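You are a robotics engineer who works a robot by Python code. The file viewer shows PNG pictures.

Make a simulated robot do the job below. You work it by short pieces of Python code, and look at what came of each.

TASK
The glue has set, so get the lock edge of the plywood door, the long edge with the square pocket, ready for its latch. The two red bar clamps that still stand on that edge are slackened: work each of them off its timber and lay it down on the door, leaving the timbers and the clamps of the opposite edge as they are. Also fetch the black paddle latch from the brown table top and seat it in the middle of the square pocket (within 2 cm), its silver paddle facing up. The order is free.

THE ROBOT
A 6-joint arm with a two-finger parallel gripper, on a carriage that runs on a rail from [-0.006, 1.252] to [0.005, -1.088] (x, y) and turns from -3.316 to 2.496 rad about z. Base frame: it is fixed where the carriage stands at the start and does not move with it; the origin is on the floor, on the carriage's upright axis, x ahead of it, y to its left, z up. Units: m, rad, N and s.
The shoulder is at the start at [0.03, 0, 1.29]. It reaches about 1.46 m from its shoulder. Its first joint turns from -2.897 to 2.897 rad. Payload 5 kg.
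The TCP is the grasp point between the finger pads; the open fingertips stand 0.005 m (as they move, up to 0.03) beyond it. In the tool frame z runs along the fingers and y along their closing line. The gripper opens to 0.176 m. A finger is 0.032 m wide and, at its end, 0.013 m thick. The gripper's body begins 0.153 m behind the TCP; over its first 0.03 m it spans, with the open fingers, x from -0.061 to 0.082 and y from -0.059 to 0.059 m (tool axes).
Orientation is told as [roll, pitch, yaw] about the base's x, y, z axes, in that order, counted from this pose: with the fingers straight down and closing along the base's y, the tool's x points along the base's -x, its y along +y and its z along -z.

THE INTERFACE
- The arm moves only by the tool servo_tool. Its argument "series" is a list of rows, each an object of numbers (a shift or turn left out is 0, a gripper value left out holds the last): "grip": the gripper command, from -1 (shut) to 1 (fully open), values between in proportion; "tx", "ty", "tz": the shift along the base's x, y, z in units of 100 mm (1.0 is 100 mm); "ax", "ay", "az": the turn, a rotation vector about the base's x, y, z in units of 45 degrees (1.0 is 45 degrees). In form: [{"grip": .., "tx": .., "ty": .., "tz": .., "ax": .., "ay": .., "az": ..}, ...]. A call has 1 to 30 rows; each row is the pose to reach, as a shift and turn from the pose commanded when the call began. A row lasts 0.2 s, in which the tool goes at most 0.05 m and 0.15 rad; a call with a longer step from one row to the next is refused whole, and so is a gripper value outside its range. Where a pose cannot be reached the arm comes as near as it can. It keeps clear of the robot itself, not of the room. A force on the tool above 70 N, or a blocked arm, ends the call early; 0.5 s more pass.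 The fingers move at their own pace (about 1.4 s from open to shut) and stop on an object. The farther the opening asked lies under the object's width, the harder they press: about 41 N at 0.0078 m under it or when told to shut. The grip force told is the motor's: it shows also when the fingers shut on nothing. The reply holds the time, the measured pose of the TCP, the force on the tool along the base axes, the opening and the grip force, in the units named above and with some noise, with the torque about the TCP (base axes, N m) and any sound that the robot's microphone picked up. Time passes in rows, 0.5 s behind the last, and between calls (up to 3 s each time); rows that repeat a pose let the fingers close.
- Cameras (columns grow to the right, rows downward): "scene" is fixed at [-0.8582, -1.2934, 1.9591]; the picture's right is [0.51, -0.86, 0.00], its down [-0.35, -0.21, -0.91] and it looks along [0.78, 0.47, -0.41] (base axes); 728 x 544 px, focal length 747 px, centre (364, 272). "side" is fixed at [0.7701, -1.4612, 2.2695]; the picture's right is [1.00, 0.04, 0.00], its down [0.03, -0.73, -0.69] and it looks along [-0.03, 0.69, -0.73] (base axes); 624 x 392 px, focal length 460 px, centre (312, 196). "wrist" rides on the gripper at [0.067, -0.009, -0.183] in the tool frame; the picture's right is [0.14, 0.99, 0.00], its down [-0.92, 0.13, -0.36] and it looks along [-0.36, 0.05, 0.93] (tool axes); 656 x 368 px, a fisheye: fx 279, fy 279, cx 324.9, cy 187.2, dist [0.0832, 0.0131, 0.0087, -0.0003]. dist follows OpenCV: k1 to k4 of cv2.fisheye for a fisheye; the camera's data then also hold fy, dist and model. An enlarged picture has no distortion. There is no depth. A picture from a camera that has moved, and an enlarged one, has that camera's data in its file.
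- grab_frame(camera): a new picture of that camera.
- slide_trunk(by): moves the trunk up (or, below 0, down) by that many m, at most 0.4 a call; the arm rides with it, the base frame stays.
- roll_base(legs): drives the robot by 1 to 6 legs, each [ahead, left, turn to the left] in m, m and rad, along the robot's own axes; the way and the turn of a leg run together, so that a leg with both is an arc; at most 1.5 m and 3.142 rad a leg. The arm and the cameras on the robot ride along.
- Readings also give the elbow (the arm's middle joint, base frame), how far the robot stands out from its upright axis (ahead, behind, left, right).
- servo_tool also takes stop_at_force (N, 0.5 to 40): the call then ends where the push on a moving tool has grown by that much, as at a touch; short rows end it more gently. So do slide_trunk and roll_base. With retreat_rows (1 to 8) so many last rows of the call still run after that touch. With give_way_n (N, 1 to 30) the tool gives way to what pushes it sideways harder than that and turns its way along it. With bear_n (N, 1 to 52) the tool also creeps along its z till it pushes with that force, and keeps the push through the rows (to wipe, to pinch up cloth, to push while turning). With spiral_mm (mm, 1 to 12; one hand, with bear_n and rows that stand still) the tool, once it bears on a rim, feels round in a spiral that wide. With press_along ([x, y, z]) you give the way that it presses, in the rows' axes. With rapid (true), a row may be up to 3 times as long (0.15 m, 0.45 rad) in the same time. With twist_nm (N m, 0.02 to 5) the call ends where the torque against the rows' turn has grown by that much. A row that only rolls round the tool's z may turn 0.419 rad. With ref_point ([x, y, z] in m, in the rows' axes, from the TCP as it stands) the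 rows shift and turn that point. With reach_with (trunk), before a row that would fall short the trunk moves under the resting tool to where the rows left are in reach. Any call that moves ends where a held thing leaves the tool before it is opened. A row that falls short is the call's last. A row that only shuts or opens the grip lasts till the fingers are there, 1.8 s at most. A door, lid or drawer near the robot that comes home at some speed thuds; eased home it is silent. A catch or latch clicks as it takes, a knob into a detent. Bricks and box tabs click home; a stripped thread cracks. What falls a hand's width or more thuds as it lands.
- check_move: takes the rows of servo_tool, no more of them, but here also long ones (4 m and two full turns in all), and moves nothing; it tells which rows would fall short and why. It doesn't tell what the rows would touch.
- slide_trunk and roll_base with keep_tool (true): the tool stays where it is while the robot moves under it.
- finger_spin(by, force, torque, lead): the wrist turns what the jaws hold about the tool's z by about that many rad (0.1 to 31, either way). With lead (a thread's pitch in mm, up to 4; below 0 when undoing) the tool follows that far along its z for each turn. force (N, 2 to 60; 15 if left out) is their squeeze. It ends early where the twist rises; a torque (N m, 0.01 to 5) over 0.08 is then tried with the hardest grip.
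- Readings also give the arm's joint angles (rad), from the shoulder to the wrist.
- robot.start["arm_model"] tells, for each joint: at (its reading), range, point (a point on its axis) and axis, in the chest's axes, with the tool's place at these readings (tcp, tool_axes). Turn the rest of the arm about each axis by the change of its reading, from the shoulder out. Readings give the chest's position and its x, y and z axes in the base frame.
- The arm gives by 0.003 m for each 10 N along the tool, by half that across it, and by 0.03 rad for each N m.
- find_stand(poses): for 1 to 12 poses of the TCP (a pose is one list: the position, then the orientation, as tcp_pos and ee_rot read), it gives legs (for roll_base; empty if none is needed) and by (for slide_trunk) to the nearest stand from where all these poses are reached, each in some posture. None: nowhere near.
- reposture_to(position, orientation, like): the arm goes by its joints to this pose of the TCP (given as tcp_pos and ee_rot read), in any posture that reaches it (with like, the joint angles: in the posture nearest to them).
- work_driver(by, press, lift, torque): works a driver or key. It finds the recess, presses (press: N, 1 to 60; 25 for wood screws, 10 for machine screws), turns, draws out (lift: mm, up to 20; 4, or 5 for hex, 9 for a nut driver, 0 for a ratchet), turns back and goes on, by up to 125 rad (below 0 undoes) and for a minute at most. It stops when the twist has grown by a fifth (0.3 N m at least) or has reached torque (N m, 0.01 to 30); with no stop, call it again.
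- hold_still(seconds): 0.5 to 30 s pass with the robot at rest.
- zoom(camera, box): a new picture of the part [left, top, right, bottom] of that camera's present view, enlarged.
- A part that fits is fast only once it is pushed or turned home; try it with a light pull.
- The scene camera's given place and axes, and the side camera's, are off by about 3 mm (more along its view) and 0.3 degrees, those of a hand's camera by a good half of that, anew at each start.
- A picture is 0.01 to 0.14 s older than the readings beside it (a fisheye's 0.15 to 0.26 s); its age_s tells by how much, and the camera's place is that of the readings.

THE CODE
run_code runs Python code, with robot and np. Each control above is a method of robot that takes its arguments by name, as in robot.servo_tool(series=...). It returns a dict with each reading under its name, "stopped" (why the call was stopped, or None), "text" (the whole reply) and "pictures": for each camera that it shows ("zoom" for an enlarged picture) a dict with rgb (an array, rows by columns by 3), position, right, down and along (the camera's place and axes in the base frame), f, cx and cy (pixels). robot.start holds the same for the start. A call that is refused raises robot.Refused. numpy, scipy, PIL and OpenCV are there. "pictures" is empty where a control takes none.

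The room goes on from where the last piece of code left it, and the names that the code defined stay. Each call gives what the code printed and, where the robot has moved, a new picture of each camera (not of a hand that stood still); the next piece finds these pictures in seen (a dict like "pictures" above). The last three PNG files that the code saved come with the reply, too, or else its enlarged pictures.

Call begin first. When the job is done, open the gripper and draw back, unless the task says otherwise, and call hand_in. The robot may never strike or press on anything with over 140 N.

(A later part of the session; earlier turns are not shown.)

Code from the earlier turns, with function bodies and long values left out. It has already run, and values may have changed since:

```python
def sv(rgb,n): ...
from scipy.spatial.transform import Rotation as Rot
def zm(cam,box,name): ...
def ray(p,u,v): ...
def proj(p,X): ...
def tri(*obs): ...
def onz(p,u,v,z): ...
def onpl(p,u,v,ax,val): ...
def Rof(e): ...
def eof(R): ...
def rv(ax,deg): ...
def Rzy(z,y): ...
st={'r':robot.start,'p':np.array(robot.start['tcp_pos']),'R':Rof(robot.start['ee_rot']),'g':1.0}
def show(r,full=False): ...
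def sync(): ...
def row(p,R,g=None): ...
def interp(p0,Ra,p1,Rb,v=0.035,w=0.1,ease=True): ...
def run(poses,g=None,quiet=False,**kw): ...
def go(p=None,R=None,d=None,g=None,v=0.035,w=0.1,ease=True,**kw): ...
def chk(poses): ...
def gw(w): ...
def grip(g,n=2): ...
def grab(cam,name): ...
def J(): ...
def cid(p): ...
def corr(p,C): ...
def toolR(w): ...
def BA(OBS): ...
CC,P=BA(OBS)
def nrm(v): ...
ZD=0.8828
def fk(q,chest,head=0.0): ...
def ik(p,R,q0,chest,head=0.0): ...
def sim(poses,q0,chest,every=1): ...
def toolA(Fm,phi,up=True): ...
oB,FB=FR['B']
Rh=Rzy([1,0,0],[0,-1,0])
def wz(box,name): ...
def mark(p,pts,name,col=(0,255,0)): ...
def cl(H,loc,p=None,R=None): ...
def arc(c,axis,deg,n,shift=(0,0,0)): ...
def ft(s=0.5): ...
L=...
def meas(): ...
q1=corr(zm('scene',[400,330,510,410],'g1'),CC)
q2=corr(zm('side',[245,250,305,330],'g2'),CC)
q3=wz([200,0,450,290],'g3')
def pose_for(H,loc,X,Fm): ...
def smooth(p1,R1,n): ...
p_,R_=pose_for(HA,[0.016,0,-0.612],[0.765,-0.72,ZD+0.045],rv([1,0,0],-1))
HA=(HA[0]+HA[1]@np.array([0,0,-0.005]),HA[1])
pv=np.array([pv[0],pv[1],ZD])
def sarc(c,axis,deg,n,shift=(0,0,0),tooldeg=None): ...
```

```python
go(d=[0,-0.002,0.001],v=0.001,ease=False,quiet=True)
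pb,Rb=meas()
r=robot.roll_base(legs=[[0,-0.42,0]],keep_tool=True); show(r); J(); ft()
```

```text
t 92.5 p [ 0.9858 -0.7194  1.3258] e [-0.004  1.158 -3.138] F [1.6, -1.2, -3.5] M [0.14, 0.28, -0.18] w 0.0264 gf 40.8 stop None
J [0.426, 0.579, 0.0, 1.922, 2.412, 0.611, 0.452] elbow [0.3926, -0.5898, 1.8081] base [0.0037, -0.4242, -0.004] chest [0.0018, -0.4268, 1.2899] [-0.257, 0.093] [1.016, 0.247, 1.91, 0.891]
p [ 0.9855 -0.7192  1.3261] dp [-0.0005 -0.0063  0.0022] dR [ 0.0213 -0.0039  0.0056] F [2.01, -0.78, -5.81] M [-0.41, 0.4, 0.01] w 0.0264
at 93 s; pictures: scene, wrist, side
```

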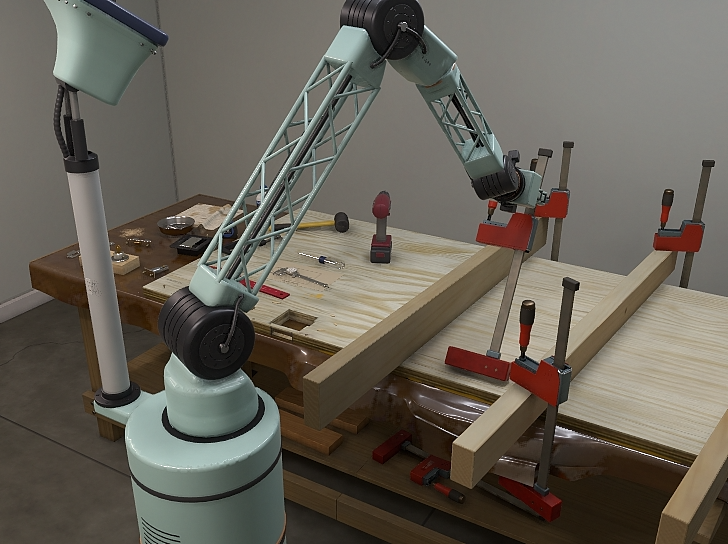

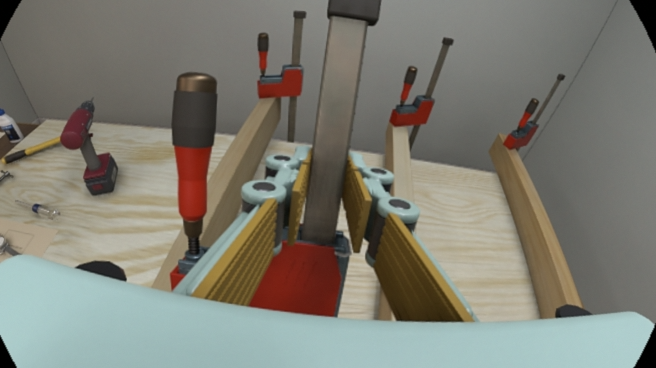

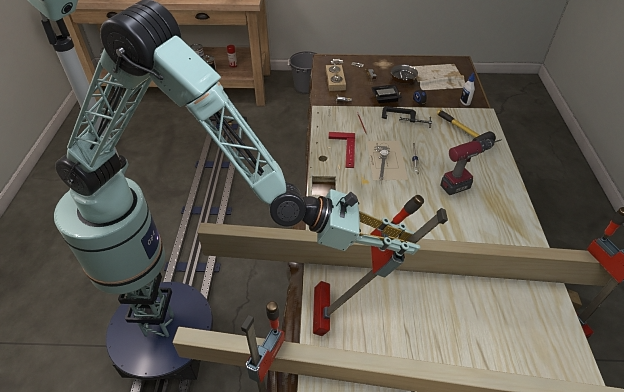

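```python
sync()
print(cl(HA,[0.016,0,-0.612]),cl(HA,[0.016,0.12,-0.612]), st['R']@HA[1])
pv=cl(HA,[0.016,0,-0.612]); pv[2]=ZD
def plan(th0,th1,tool_max,n):
    out=[]; g=st['p']+0.015*st['R'][:,2]
    for t in np.arange(1,n+1)/n:
        th=th0+(th1-th0)*t
        Rn=rv([0,1,0],min(th,tool_max)-th0)@st['R']
        out.append((pv+rv([0,1,0],th-th0)@(g-pv)-0.015*Rn[:,2],Rn))
    return out
qq=sim(plan(30,60,90,6),st['r']['joint angles'],st['r']['chest position'])
sim(plan(30,90,73,12)[5:],qq,[0.004,-0.62,1.29])
```

```text
[ 0.7689 -0.7179  0.885 ] [ 0.7679 -0.5979  0.8858] [[ 0.868  -0.008   0.4964]
 [ 0.0103  0.9999 -0.002 ]
 [-0.4964  0.0069  0.8681]]
0 [ 1.023 -0.719  1.306] [0.4  0.62 1.8  2.26 0.47 0.63] el [ 0.42 -0.59  1.79] wr [ 0.73 -0.72  1.47]  
1 [ 1.059 -0.719  1.282] [0.38 0.68 1.68 2.02 0.36 0.88] el [ 0.44 -0.59  1.77] wr [ 0.78 -0.72  1.47]  
2 [ 1.093 -0.719  1.255] [0.35 0.74 1.55 1.6  0.28 1.31] el [ 0.47 -0.59  1.74] wr [ 0.83 -0.72  1.46]  
3 [ 1.124 -0.719  1.225] [0.33 0.81 1.42 1.07 0.29 1.86] el [ 0.51 -0.59  1.71] wr [ 0.88 -0.72  1.46]  
4 [ 1.153 -0.719  1.193] [0.32 0.89 1.27 0.65 0.36 2.28] el [ 0.54 -0.59  1.67] wr [ 0.93 -0.72  1.44]  
5 [ 1.178 -0.719  1.158] [0.3  0.97 1.11 0.41 0.49 2.53] el [ 0.57 -0.59  1.62] wr [ 0.98 -0.72  1.43]  
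0 [ 1.178 -0.719  1.158] [0.11 0.91 1.26 0.22 0.35 2.85] el [ 0.57 -0.68  1.66] wr [ 0.98 -0.72  1.43]  
1 [ 1.201 -0.719  1.122] [0.1  1.   1.1  0.13 0.5  2.94] el [ 0.6  -0.68  1.6 ] wr [ 1.03 -0.72  1.41]  
2 [ 1.22  -0.719  1.083] [0.1  1.1  0.91 0.09 0.67 2.99] el [ 0.63 -0.68  1.54] wr [ 1.07 -0.72  1.38]  [6]
3 [ 1.235 -0.719  1.043] [0.1  1.2  0.76 0.07 0.78 3.01] el [ 0.65 -0.68  1.48] wr [ 1.1  -0.72  1.35]  [6]
4 [ 1.246 -0.719  1.001] [0.09 1.26 0.69 0.07 0.78 3.01] el [ 0.66 -0.68  1.44] wr [ 1.11 -0.72  1.31]  [6]
5 [ 1.253 -0.719  0.959] [0.09 1.33 0.64 0.07 0.77 3.01] el [ 0.67 -0.68  1.4 ] wr [ 1.12 -0.72  1.26]  [6]
6 [ 1.257 -0.719  0.916] [0.09 1.38 0.6  0.07 0.76 3.01] el [ 0.68 -0.68  1.37] wr [ 1.13 -0.72  1.22]  [6]
at 93 s; pictures: none, as the robot has not moved
```

```python
for i in range(3):
    r=run(sarc(pv,[0,1,0],10,10),quiet=True); ft()
    if r['stopped']: break
J()
print(cl(HA,[0.016,0,-0.612],*meas()),cl(HA,[0.016,0.12,-0.612],*meas()))
q2=corr(zm('side',[290,230,540,370],'g2'),CC); mark(q2,[cl(HA,l,*meas()) for l in L],'g2')
q3=wz([200,0,450,290],'g3'); mark(q3,[cl(HA,l,*meas()) for l in L+[[-0.0157,0.038,-0.1671]]],'g3')
```

```text
p [ 1.0594 -0.7191  1.2833] dp [0.0002 0.0001 0.0016] dR [0.003  0.0004 0.0004] F [2.22, -1.1, -5.42] M [-0.27, 0.42, -0.05] w 0.0264
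p [ 1.1234 -0.7171  1.2248] dp [-0.0007  0.0021 -0.0005] dR [ 0.004  -0.0011  0.001 ] F [-1.6, -0.08, -10.36] M [-0.47, -0.14, 0.14] w 0.0264
p [ 1.1778 -0.7194  1.1584] dp [-0.0003 -0.0002  0.    ] dR [ 0.0054 -0.0056  0.0022] F [-1.86, 0.59, -10.03] M [-0.18, 0.37, 0.0] w 0.0264
J [0.304, 0.969, 0.0, 1.121, 0.431, 0.48, 2.51] elbow [0.568, -0.5949, 1.621] base [0.0037, -0.4241, -0.004] chest [0.0019, -0.4267, 1.2899] [-0.257, 0.093] [1.205, 0.247, 1.91, 0.891]
[ 0.7712 -0.7175  0.8825] [ 0.7705 -0.5975  0.8843]
at 102 s; pictures: scene, wrist, side, g2.png, g3.png
```

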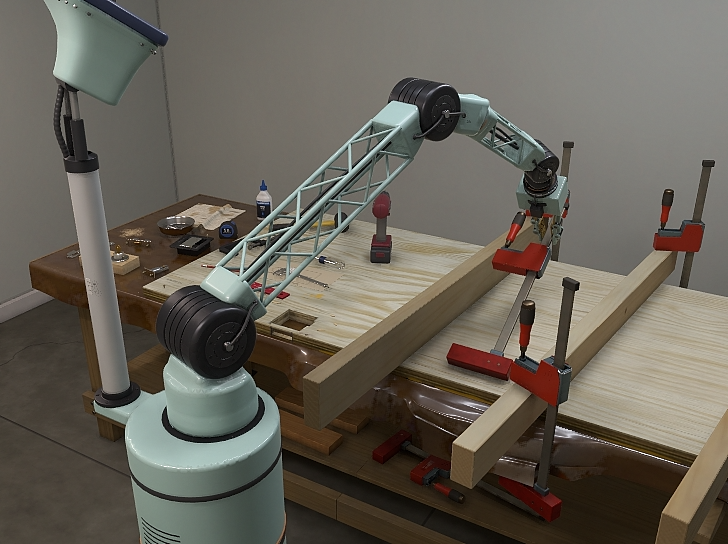

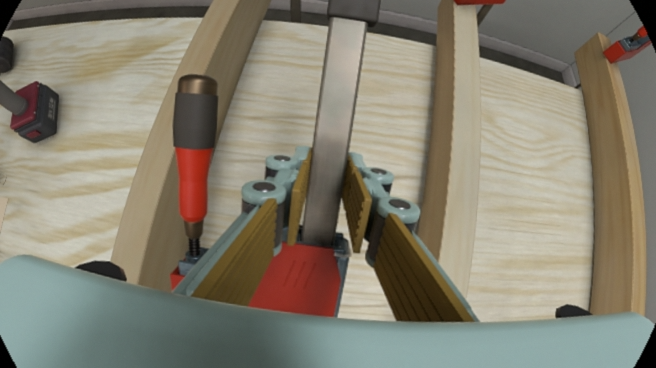

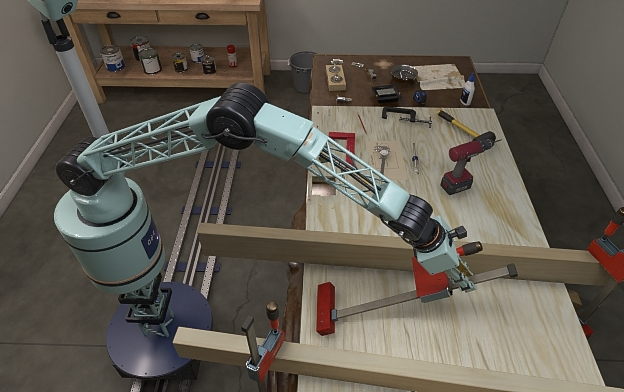

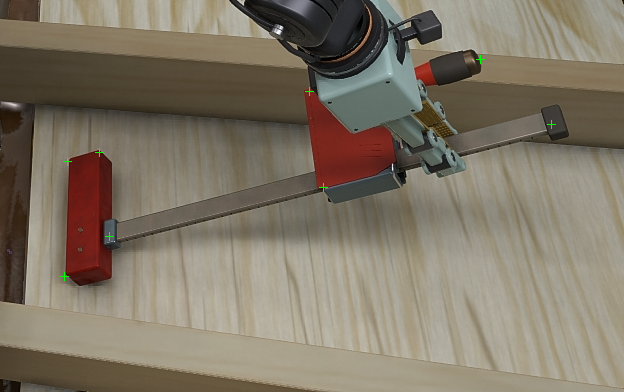

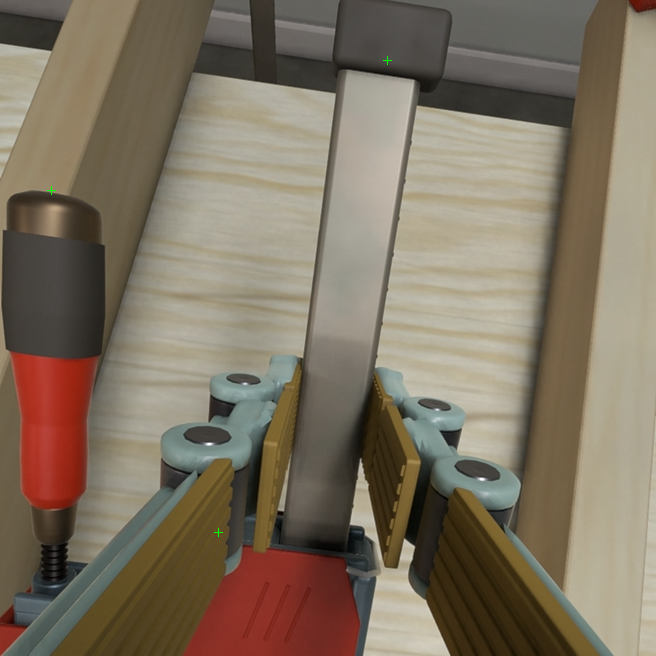

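```python
r=robot.roll_base(legs=[[0,-0.12,0]],keep_tool=True); show(r); J(); ft(); sync()
pv=cl(HA,[0.016,0,-0.612]); print(pv); pv[2]=ZD
ps=plan(60,90,73,6); sim(ps,st['r']['joint angles'],st['r']['chest position'])
r=run(sarc(pv,[0,1,0],13,11),quiet=True); ft()
if not r['stopped']:
    r=run(sarc(pv,[0,1,0],13,12,tooldeg=0),quiet=True); ft()
J()
q2=corr(zm('side',[290,230,560,380],'g2'),CC)
q3=wz([200,0,450,290],'g3')
```

```text
t 104.7 p [ 1.178  -0.7214  1.1587] e [-0.021  0.635  3.132] F [1.0, -0.3, -9.9] M [-0.14, -0.47, 0.11] w 0.0264 gf 40.6 stop None
J [0.183, 0.922, 0.0, 1.229, 0.335, 0.386, 2.688] elbow [0.5708, -0.6506, 1.6447] base [0.0033, -0.5512, -0.006] chest [0.0033, -0.5482, 1.2898] [-0.257, 0.093] [1.205, 0.247, 2.031, 0.77]
p [ 1.1775 -0.7203  1.1593] dp [-0.0006 -0.0011  0.0009] dR [ 0.011  -0.0027  0.0013] F [-0.15, 0.55, -9.83] M [-0.48, -0.41, 0.24] w 0.0264
[ 0.7701 -0.7165  0.8846]
0 [ 1.2   -0.72   1.123] [0.18 1.02 1.06 0.22 0.54 2.81] el [ 0.6  -0.65  1.59] wr [ 1.03 -0.73  1.41]  
1 [ 1.219 -0.72   1.084] [0.17 1.12 0.86 0.15 0.71 2.89] el [ 0.63 -0.65  1.53] wr [ 1.07 -0.73  1.38]  
2 [ 1.235 -0.72   1.044] [0.17 1.23 0.69 0.12 0.83 2.92] el [ 0.65 -0.65  1.47] wr [ 1.1  -0.73  1.35]  
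3 [ 1.246 -0.72   1.003] [0.16 1.29 0.62 0.11 0.83 2.92] el [ 0.66 -0.65  1.42] wr [ 1.11 -0.73  1.31]  
4 [ 1.253 -0.72   0.96 ] [0.16 1.36 0.56 0.11 0.83 2.92] el [ 0.67 -0.65  1.38] wr [ 1.12 -0.73  1.27]  
5 [ 1.257 -0.72   0.917] [0.16 1.42 0.5  0.11 0.82 2.92] el [ 0.67 -0.65  1.34] wr [ 1.12 -0.73  1.22]  
p [ 1.2305 -0.7203  1.0599] dp [ 0.0012  0.     -0.0007] dR [0.007  0.0071 0.0037] F [-2.34, 0.69, -10.5] M [-0.53, 0.62, -0.06] w 0.027
p [ 1.2524 -0.7198  0.9509] dp [-0.0018  0.0005 -0.0008] dR [ 0.0089  0.007  -0.0015] F [-2.67, 0.59, -9.87] M [-0.08, 0.43, 0.0] w 0.027
J [0.164, 1.372, 0.0, 0.543, 0.122, 0.838, 2.92] elbow [0.669, -0.6549, 1.3732] base [0.0032, -0.551, -0.006] chest [0.0031, -0.5479, 1.2898] [-0.257, 0.093] [1.276, 0.247, 2.031, 0.77]
at 112 s; pictures: scene, wrist, side, g2.png, g3.png
```

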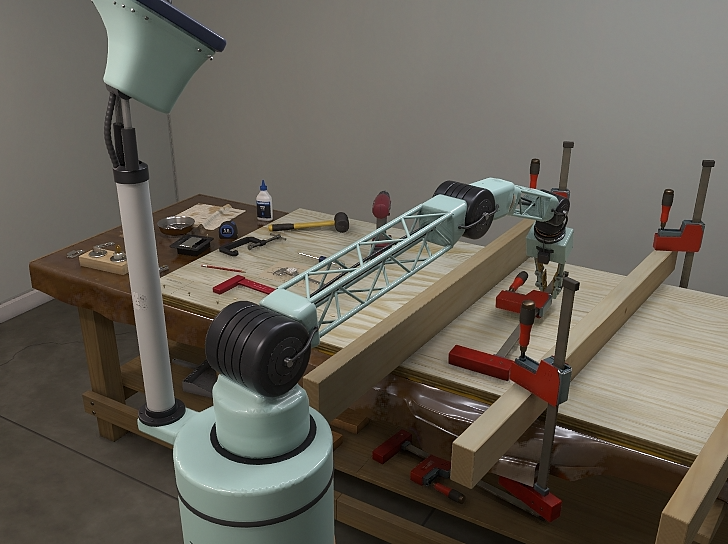

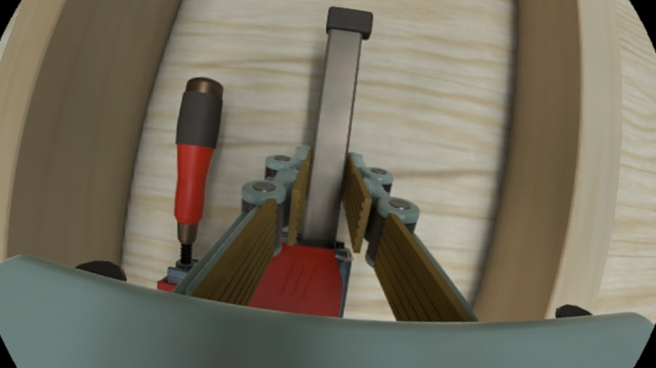

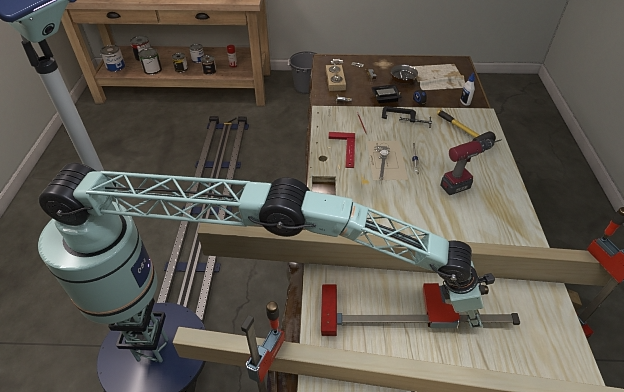

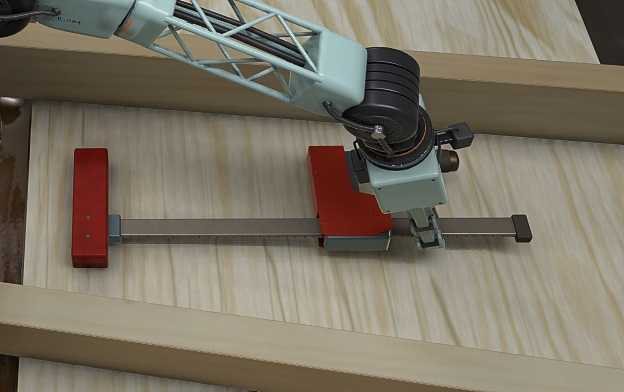

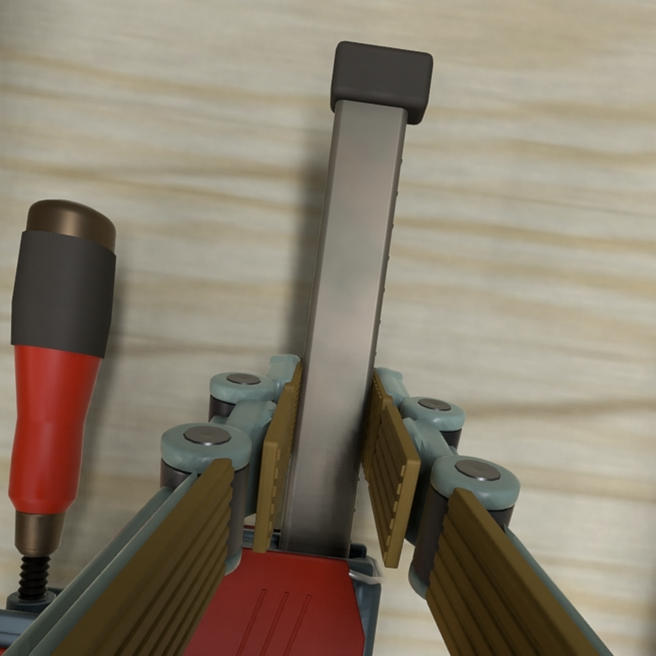

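```python
go(d=[0.0015,0,-0.02],v=0.005,quiet=True); ft()
r=go(d=[0.001,0,-0.024],v=0.0015,ease=False,stop_at_force=9); ft()
q2=corr(zm('side',[400,260,540,350],'g2'),CC)
q3=wz([150,0,450,330],'g3')
zm('scene',[440,250,600,390],'g1')
```

```text
p [ 1.2546 -0.7201  0.9315] dp [-0.0011  0.0002 -0.0002] dR [ 0.0052  0.006  -0.0061] F [-2.18, 0.64, -10.03] M [-0.28, 0.67, 0.07] w 0.027
t 117.1 p [ 1.2544 -0.7205  0.9192] e [-0.03   0.403  3.127] F [-0.6, 0.2, -6.8] M [-0.21, 0.36, -0.2] w 0.027 gf 40.7 stop stopped in row 13: the force on the tool changed by as much as was asked; the commanded pose now lies on the row's line, as far along as the tool got
   >> joints allow a turn about the tool's z of: [0.0, -5.934]
   >> stopped in row 13: the force on the tool changed by as much as was asked; the commanded pose now lies on the row's line, as far along as the tool got
p [ 1.2545 -0.7203  0.9192] dp [0.0001 0.0002 0.    ] dR [0.0009 0.002  0.0004] F [-1.89, -0.28, -7.22] M [-0.18, 0.11, 0.01] w 0.027
at 118 s; pictures: scene, wrist, side, g2.png, g3.png, g1.png
```

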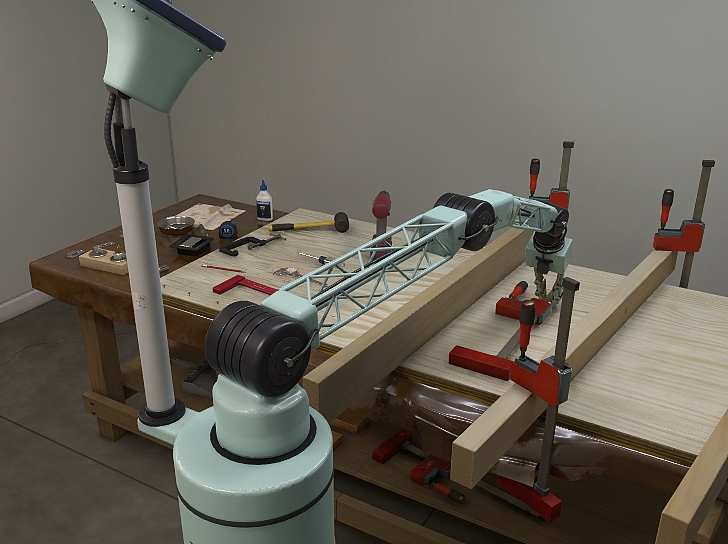

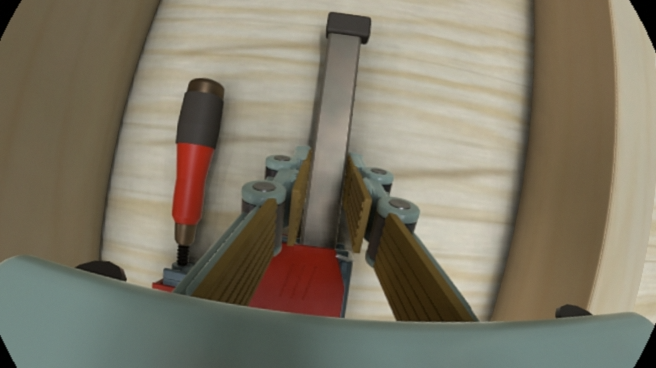

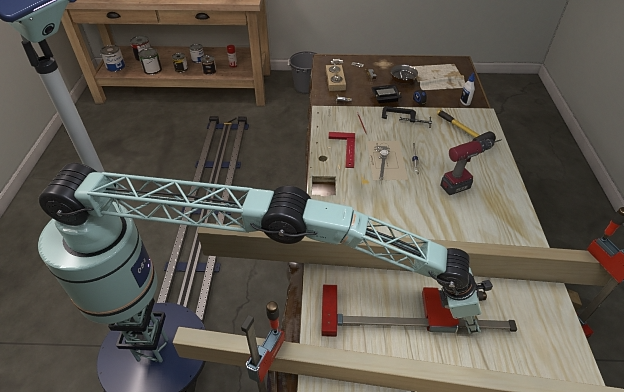

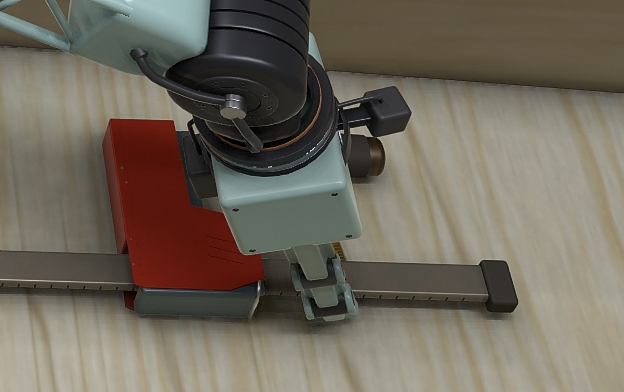

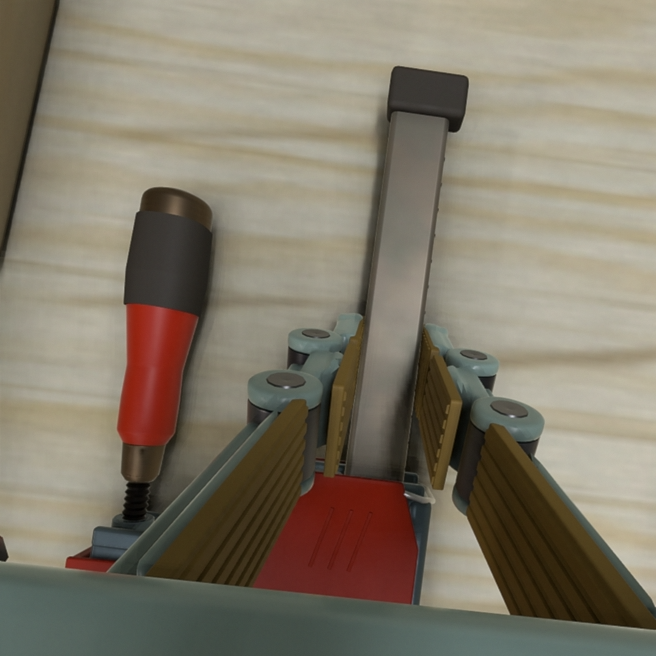

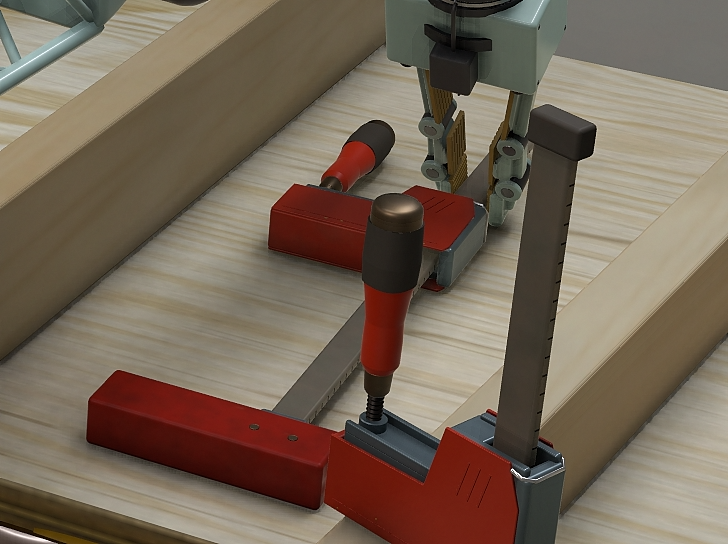

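```python
go(d=[0,0,-0.002],v=0.001,ease=False,quiet=True); ft()
grip(gw(0.024),3); grip(gw(0.032),3); grip(gw(0.06),3); ft()
go(st['p']-0.05*st['R'][:,2],v=0.01,quiet=True); ft()
go(d=[-0.12,0,0.2],v=0.03,quiet=True); ft(); J()
zm('side',[290,230,560,380],'g2')
```

```text
p [ 1.2545 -0.7207  0.919 ] dp [ 0.0001 -0.0002  0.0018] dR [ 0.0009 -0.002  -0.0006] F [-0.1, 0.62, -4.42] M [-0.27, 0.4, -0.24] w 0.027
t 120.0 p [ 1.2541 -0.7203  0.9193] e [-0.037  0.398  3.123] F [2.3, -0.2, -7.1] M [-0.16, 0.19, 0.01] w 0.027 gf 14.1 stop None
   >> mean force: [1.69, -0.83, -7.08]
   >> joints allow a turn about the tool's z of: [0.0, -5.934]
t 121.4 p [ 1.2544 -0.7208  0.9192] e [-0.022  0.411  3.128] F [-1.5, 0.3, 4.6] M [-0.05, -0.03, 0.03] w 0.0321 gf 0.1 stop None
   >> mean force: [0.15, -0.29, -0.08]
   >> joints allow a turn about the tool's z of: [0.0, -5.934]
t 123.0 p [ 1.2545 -0.721   0.9196] e [-0.022  0.409  3.127] F [-1.4, 1.5, 2.4] M [-0.06, 0.04, -0.02] w 0.0602 gf 0.0 stop None
   >> mean force: [-0.09, 0.8, 2.49]
   >> joints allow a turn about the tool's z of: [0.0, -5.934]
p [ 1.2545 -0.7209  0.9196] dp [ 0.0001 -0.0004  0.0024] dR [-0.0074 -0.0059 -0.0032] F [-0.85, 1.0, 2.39] M [-0.04, 0.02, -0.05] w 0.0602
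p [ 1.2375 -0.7213  0.9604] dp [ 0.0027  0.0004 -0.0028] dR [-0.0074 -0.0049 -0.0002] F [-0.13, -0.18, -0.19] M [0.01, 0.02, 0.02] w 0.0602
p [ 1.1167 -0.7227  1.1595] dp [ 0.0019 -0.001  -0.0037] dR [-0.0056 -0.0059 -0.0014] F [-0.22, 0.05, 0.17] M [-0.05, 0.0, -0.02] w 0.0602
J [0.187, 0.902, 0.0, 1.183, 0.148, 0.663, 2.864] elbow [0.5601, -0.6508, 1.6557] base [0.0032, -0.551, -0.006] chest [0.0029, -0.5469, 1.2907] [-0.257, 0.093] [1.141, 0.247, 2.031, 0.77]
at 129 s; pictures: scene, wrist, side, g2.png
```

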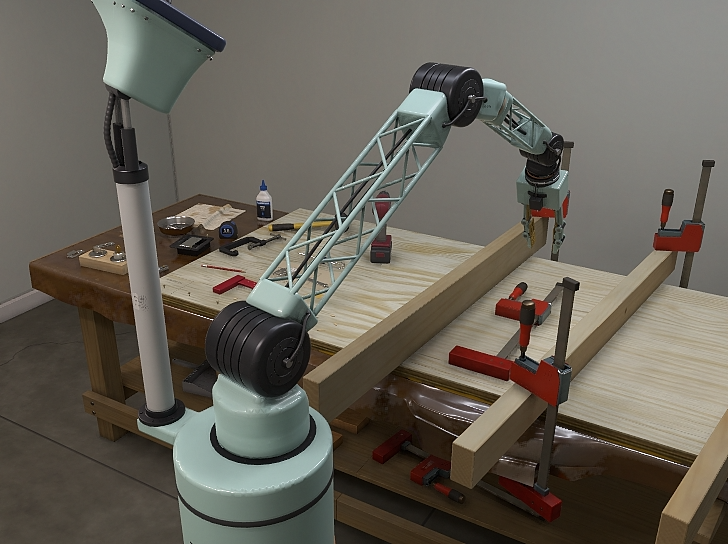

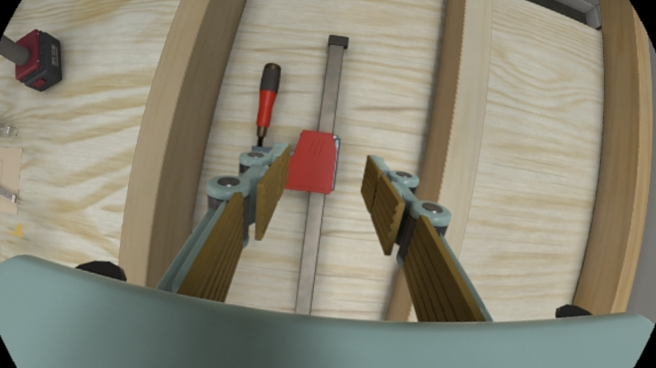

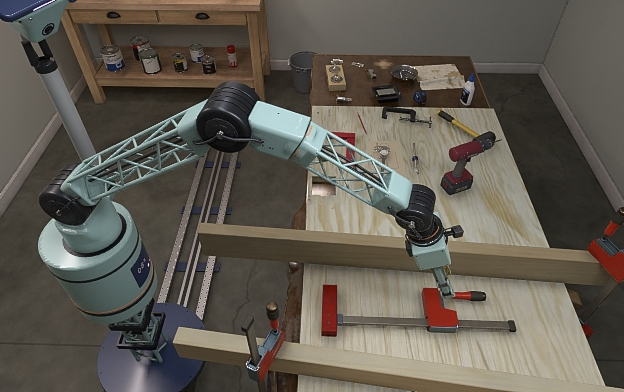

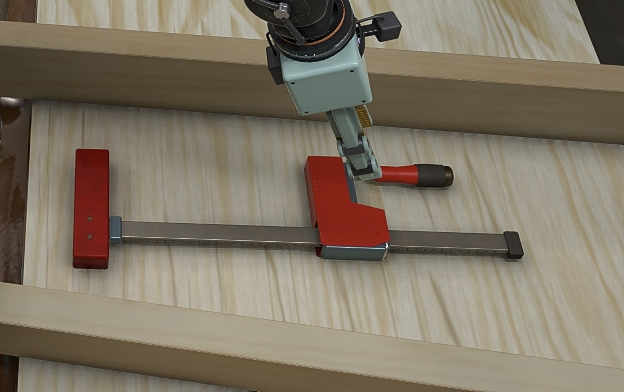

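```python
sync()
go([1.0,-0.72,1.42],st['R'],quiet=True); J()
r=robot.roll_base(legs=[[0,0.33,0]],keep_tool=True); show(r); J(); sync()
RB=toolA(FB,4,True); gB=oB-0.162*FB[:,2]; pB=gB-0.015*RB[:,2]; print(gB,pB)
ps=interp(st['p'],st['R'],np.array([0.62,-0.72,1.46]),Rh)
ps+=interp(np.array([0.62,-0.72,1.46]),Rh,pB-0.16*RB[:,2]+[0,0,0.2],RB)
ps+=interp(pB-0.16*RB[:,2]+[0,0,0.2],RB,pB-0.16*RB[:,2],RB)
ps+=interp(pB-0.16*RB[:,2],RB,pB,RB)
sim(ps,st['r']['joint angles'],st['r']['chest position'],3)
```

```text
J [0.209, 0.569, 0.0, 1.281, 0.127, 0.897, 2.88] elbow [0.4131, -0.6277, 1.8116] base [0.0032, -0.551, -0.006] chest [0.0028, -0.5469, 1.2907] [-0.257, 0.093] [1.023, 0.247, 2.031, 0.77]
t 138.4 p [ 0.9999 -0.7254  1.4219] e [-0.017  0.41   3.131] F [0.6, 0.1, 0.6] M [-0.05, 0.02, -0.01] w 0.0602 gf 0.0 stop None
J [0.543, 0.82, 0.0, 0.791, 0.236, 1.192, 2.553] elbow [0.4658, -0.4822, 1.7044] base [-0.0007, -0.225, -0.007] chest [0.0021, -0.2238, 1.2909] [-0.257, 0.093] [1.026, 0.247, 1.706, 1.095]
[ 0.5976 -0.9394  1.1189] [ 0.584  -0.9332  1.1181]
0 [ 0.989 -0.725  1.423] [0.56 0.77 0.89 0.27 1.11 2.52] el [ 0.45 -0.48  1.72] wr [ 0.85 -0.73  1.72]  
3 [ 0.905 -0.724  1.431] [0.65 0.55 1.41 0.66 0.71 2.09] el [ 0.33 -0.45  1.82] wr [ 0.69 -0.73  1.69]  
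6 [ 0.81  -0.723  1.441] [0.79 0.41 1.8  1.42 0.65 1.26] el [ 0.25 -0.44  1.87] wr [ 0.53 -0.72  1.62]  
9 [ 0.715 -0.721  1.45 ] [0.94 0.38 2.07 1.88 0.95 0.69] el [ 0.2  -0.45  1.88] wr [ 0.4  -0.72  1.55]  
12 [ 0.63  -0.72   1.459] [1.08 0.42 2.24 2.   1.32 0.43] el [ 0.18 -0.49  1.87] wr [ 0.3  -0.72  1.47]  
15 [ 0.597 -0.738  1.441] [1.13 0.45 2.29 2.03 1.39 0.35] el [ 0.17 -0.52  1.85] wr [ 0.26 -0.72  1.44]  
18 [ 0.529 -0.794  1.384] [1.24 0.55 2.36 2.11 1.48 0.2 ] el [ 0.15 -0.58  1.82] wr [ 0.2  -0.72  1.37]  
21 [ 0.461 -0.849  1.328] [1.34 0.66 2.4  2.17 1.57 0.07] el [ 0.13 -0.65  1.78] wr [ 0.15 -0.73  1.31]  
24 [ 0.438 -0.868  1.298] [1.37 0.72 2.4  2.2  1.62 0.02] el [ 0.12 -0.68  1.75] wr [ 0.14 -0.73  1.28]  
27 [ 0.438 -0.868  1.209] [ 1.37  0.9   2.38  2.18  1.71 -0.1 ] el [ 0.14 -0.75  1.66] wr [ 0.14 -0.73  1.19]  
30 [ 0.438 -0.868  1.12 ] [ 1.37  1.06  2.33  2.17  1.77 -0.2 ] el [ 0.15 -0.8   1.57] wr [ 0.14 -0.73  1.1 ]  
33 [ 0.467 -0.881  1.111] [ 1.32  1.07  2.28  2.22  1.76 -0.16] el [ 0.18 -0.8   1.56] wr [ 0.16 -0.74  1.09]  
36 [ 0.555 -0.92   1.116] [ 1.2   1.06  2.15  2.36  1.68 -0.04] el [ 0.25 -0.77  1.57] wr [ 0.25 -0.78  1.1 ]  
38 [ 0.584 -0.933  1.118] [ 1.16  1.06  2.1   2.4   1.64 -0.01] el [ 0.27 -0.76  1.57] wr [ 0.28 -0.8   1.1 ]
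at 138 s; pictures: scene, wrist, side
```

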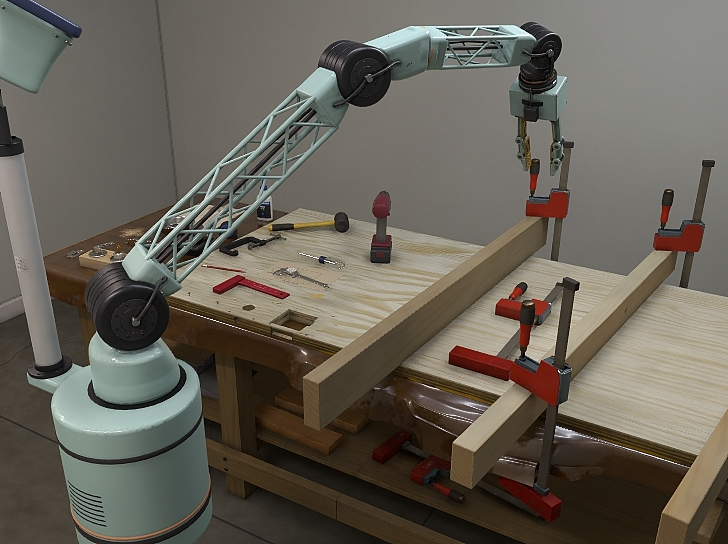

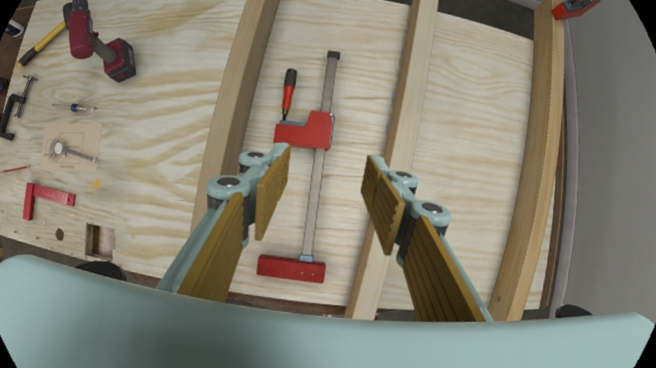

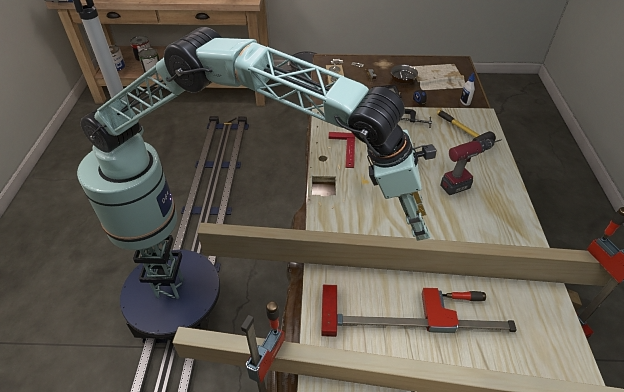

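```python
w6=seen['wrist']; w6['Rt']=toolR(w6); w6c=corr(w6,CC)
print('T2 -y top',onz(w6c,375,318,0.985),onz(w6c,413,150,0.985),onz(w6c,437,10,0.985))
print('T3 +y base',onz(w6c,490,290,ZD),onz(w6c,523,170,ZD),onz(w6c,533,50,ZD))
print('A',onz(w6c,258,274,ZD+.033),onz(w6c,324,282,ZD+.033),onz(w6c,333,54,ZD+.017))
grip(gw(0.075))
go([0.62,-0.72,1.46],Rh,w=0.07,quiet=True)
go(pB-0.16*RB[:,2]+[0,0,0.2],RB,quiet=True)
go(pB-0.16*RB[:,2],RB,v=0.025,quiet=True)
go(pB-0.08*RB[:,2],RB,v=0.02,quiet=True); ft(); J()
q=wz([200,0,450,290],'g1')
mark(q,[oB+FB@np.array([-0.0045,s*0.0135,u]) for s in (-1,1) for u in (-0.04,-0.08,-0.125,-0.16,-0.19)]+[P['B_step_t'],P['B_nose_t'],P['B_back_b']],'g1')
zm('scene',[400,250,620,530],'g2')
```

```text
T2 -y top [ 0.7194 -0.8979  0.985 ] [ 1.1294 -0.9371  0.985 ] [ 1.5397 -0.9865  0.985 ]
T3 +y base [ 0.7732 -1.2784  0.8828] [ 1.1504 -1.3506  0.8828] [ 1.5838 -1.4026  0.8828]
A [ 0.7759 -0.5998  0.9158] [ 0.7771 -0.7702  0.9158] [ 1.39   -0.7193  0.8998]
t 139.4 p [ 0.9999 -0.7258  1.4217] e [-0.017  0.41   3.131] F [-0.2, -0.3, 0.4] M [-0.01, 0.01, 0.0] w 0.0752 gf 0.1 stop None
   >> mean force: [0.01, 0.1, -0.18]
   >> joints allow a turn about the tool's z of: [0.349, -5.411]
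p [ 0.5105 -0.8989  1.1133] dp [-0.0006  0.0015 -0.0002] dR [ 0.0034  0.0001 -0.0004] F [0.1, 0.11, -0.14] M [-0.01, 0.03, 0.01] w 0.0752
J [1.253, 1.065, 0.0, 2.22, 2.302, 1.723, -0.098] elbow [0.2135, -0.7841, 1.5667] base [-0.0007, -0.225, -0.007] chest [0.0021, -0.2239, 1.2908] [-0.257, 0.093] [0.558, 0.247, 1.706, 1.095]
at 151 s; pictures: scene, wrist, side, g1.png, g2.png
```

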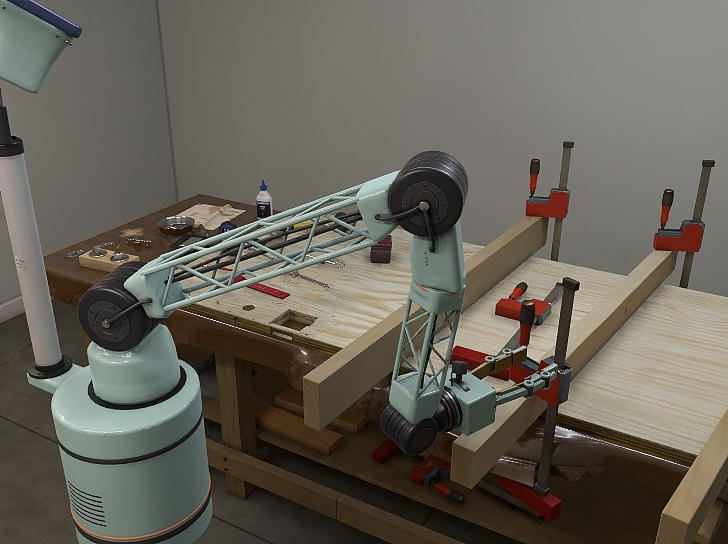

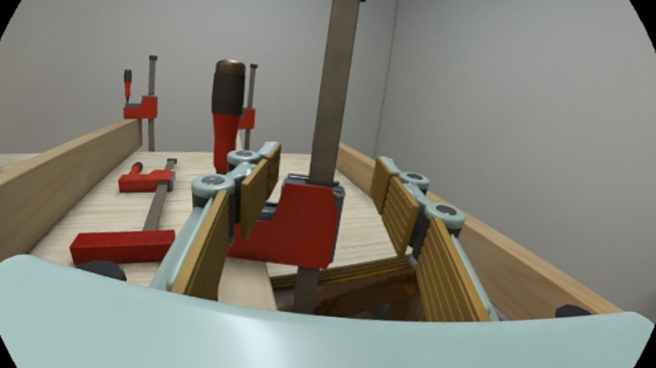

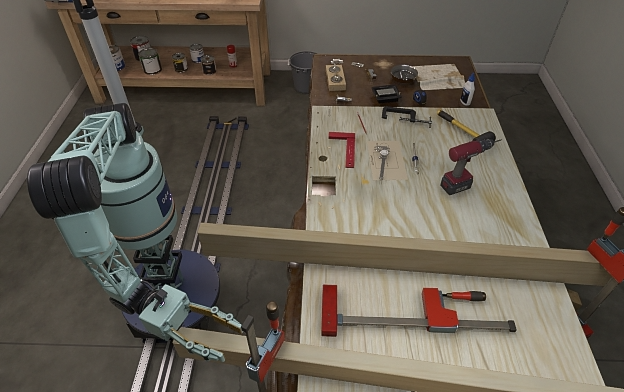

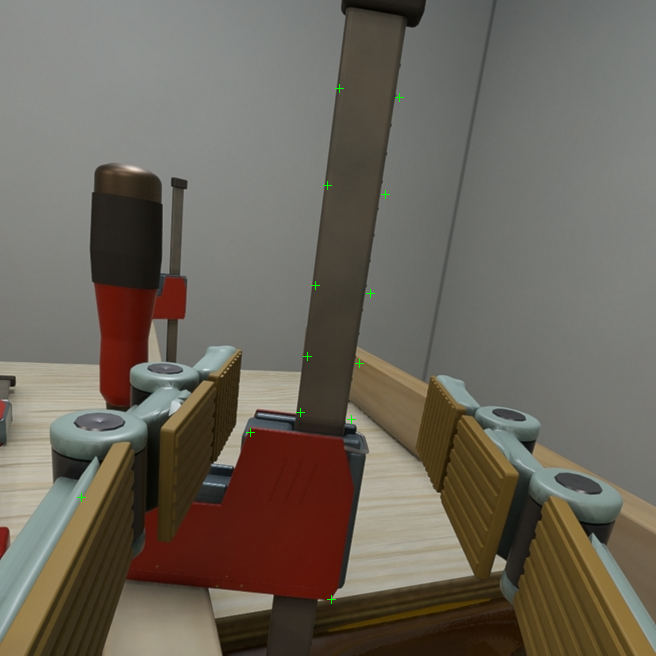

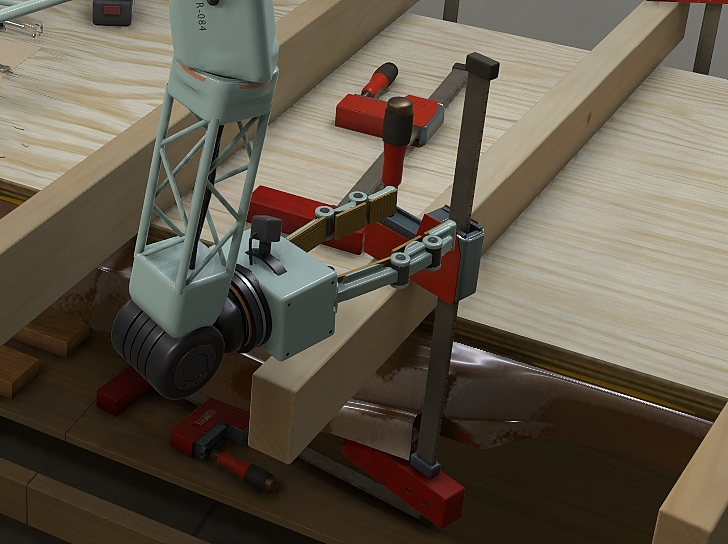

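```python
go(pB+0.001*RB[:,2],RB,v=0.01,stop_at_force=4,quiet=True); ft()
grip(gw(0.04))
q=wz([200,20,450,290],'g1')
zm('side',[200,310,300,392],'g2')
zm('scene',[480,290,600,410],'g3')
```

```text
p [ 0.5859 -0.9336  1.1172] dp [ 0.001   0.     -0.0009] dR [0.0033 0.0001 0.0016] F [-0.14, -0.19, -0.05] M [-0.04, -0.02, 0.01] w 0.0752
t 155.9 p [ 0.5859 -0.9336  1.1172] e [-2.997  1.514 -0.277] F [0.7, -0.4, 0.2] M [0.04, -0.01, 0.01] w 0.0405 gf 0.0 stop None
   >> mean force: [0.03, -0.09, 0.06]
   >> joints allow a turn about the tool's z of: [2.967, -2.967]
at 156 s; pictures: scene, wrist, side, g1.png, g2.png, g3.png
```

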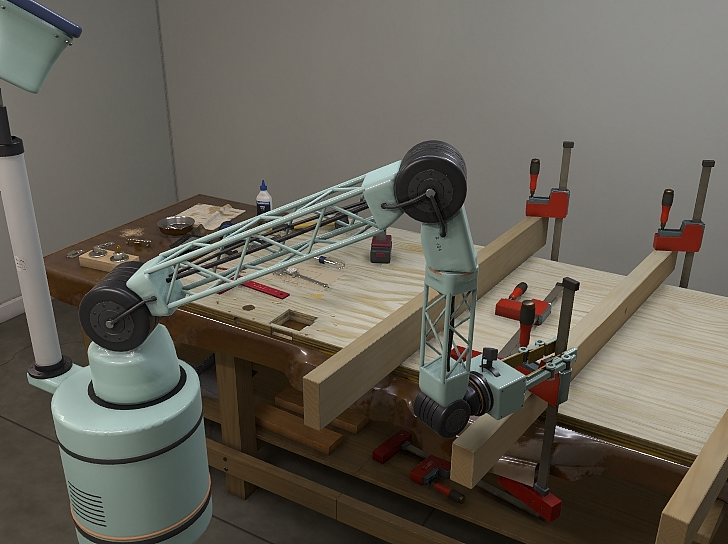

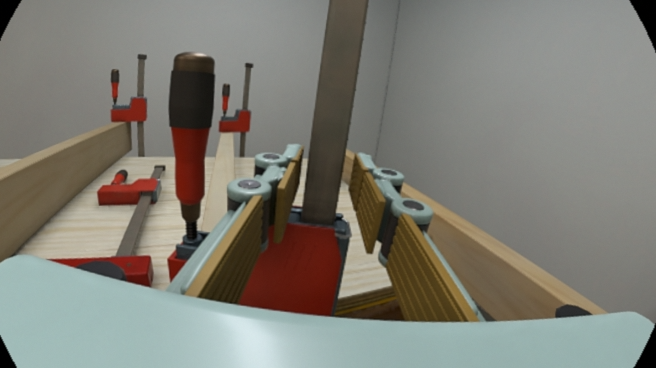

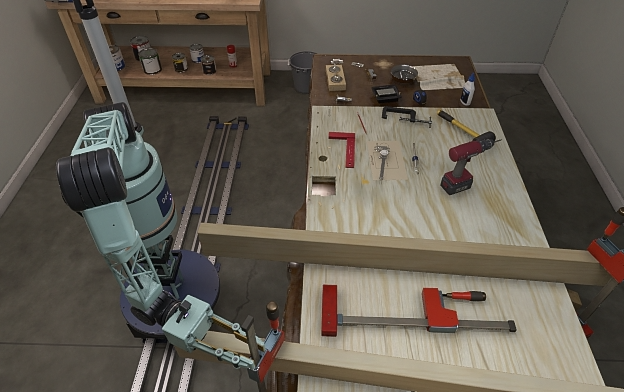

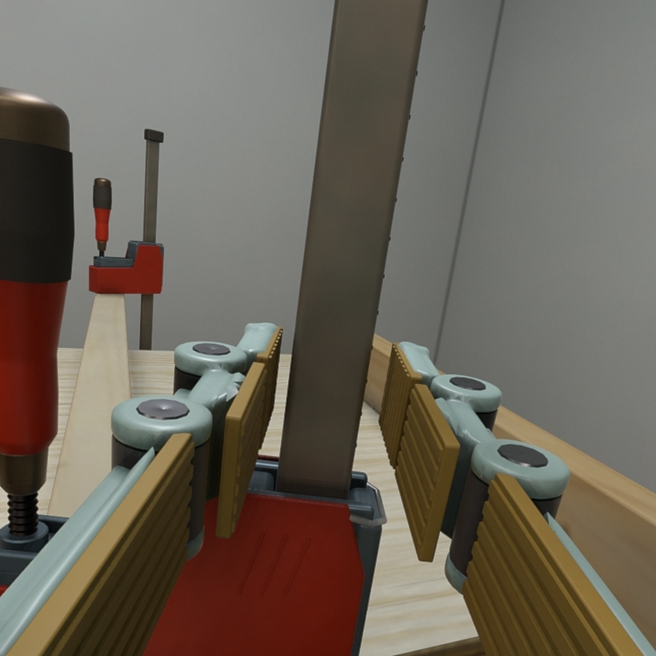

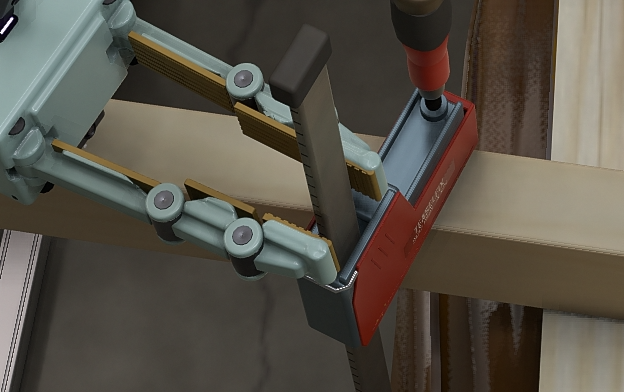

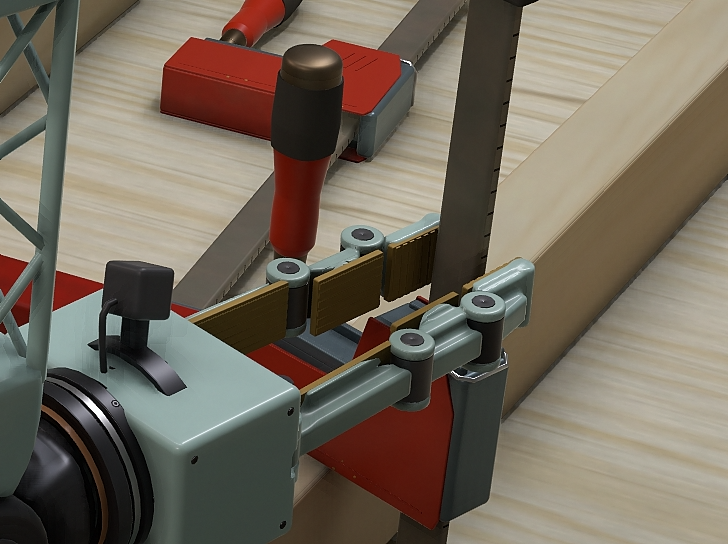

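```python
go(st['p']+0.0008*FB[:,1],v=0.001,ease=False,quiet=True)
grip(gw(0.031)); grip(-1,3); ft()
HB=(st['R'].T@(oB-st['p']), st['R'].T@FB)
go(d=[0,0,0.006],v=0.0015,ease=False,quiet=True); ft()
go(d=[0,0,0.006],v=0.0015,ease=False,quiet=True); ft()
zm('scene',[460,265,620,535],'g3')
```

```text
t 157.2 p [ 0.5858 -0.9339  1.1177] e [-2.998  1.512 -0.28 ] F [-0.2, 0.2, 0.1] M [0.02, 0.05, 0.01] w 0.0312 gf 0.2 stop None
   >> mean force: [0.06, -0.03, -0.07]
   >> joints allow a turn about the tool's z of: [2.967, -2.967]
t 158.4 p [ 0.5859 -0.9341  1.1178] e [-2.978  1.515 -0.26 ] F [0.4, -0.5, 1.0] M [0.05, -0.06, 0.01] w 0.0269 gf 40.3 stop None
   >> mean force: [0.29, -0.14, 0.33]
   >> joints allow a turn about the tool's z of: [2.967, -2.967]
p [ 0.5859 -0.9341  1.1178] dp [ 0.0007 -0.0012 -0.0003] dR [ 0.0046  0.0008 -0.0023] F [0.52, -0.46, 1.03] M [0.01, 0.0, -0.02] w 0.0269
p [ 0.5861 -0.9336  1.1204] dp [ 0.0009 -0.0007 -0.0037] dR [-0.0022  0.002  -0.0005] F [0.32, 0.86, -14.15] M [-0.18, 0.13, 0.05] w 0.0269
p [ 0.5869 -0.9336  1.123 ] dp [ 0.0017 -0.0007 -0.0071] dR [-0.0056  0.0125 -0.0005] F [0.12, 1.97, -32.31] M [-0.32, 0.47, 0.06] w 0.0269
at 162 s; pictures: scene, wrist, side, g3.png
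```

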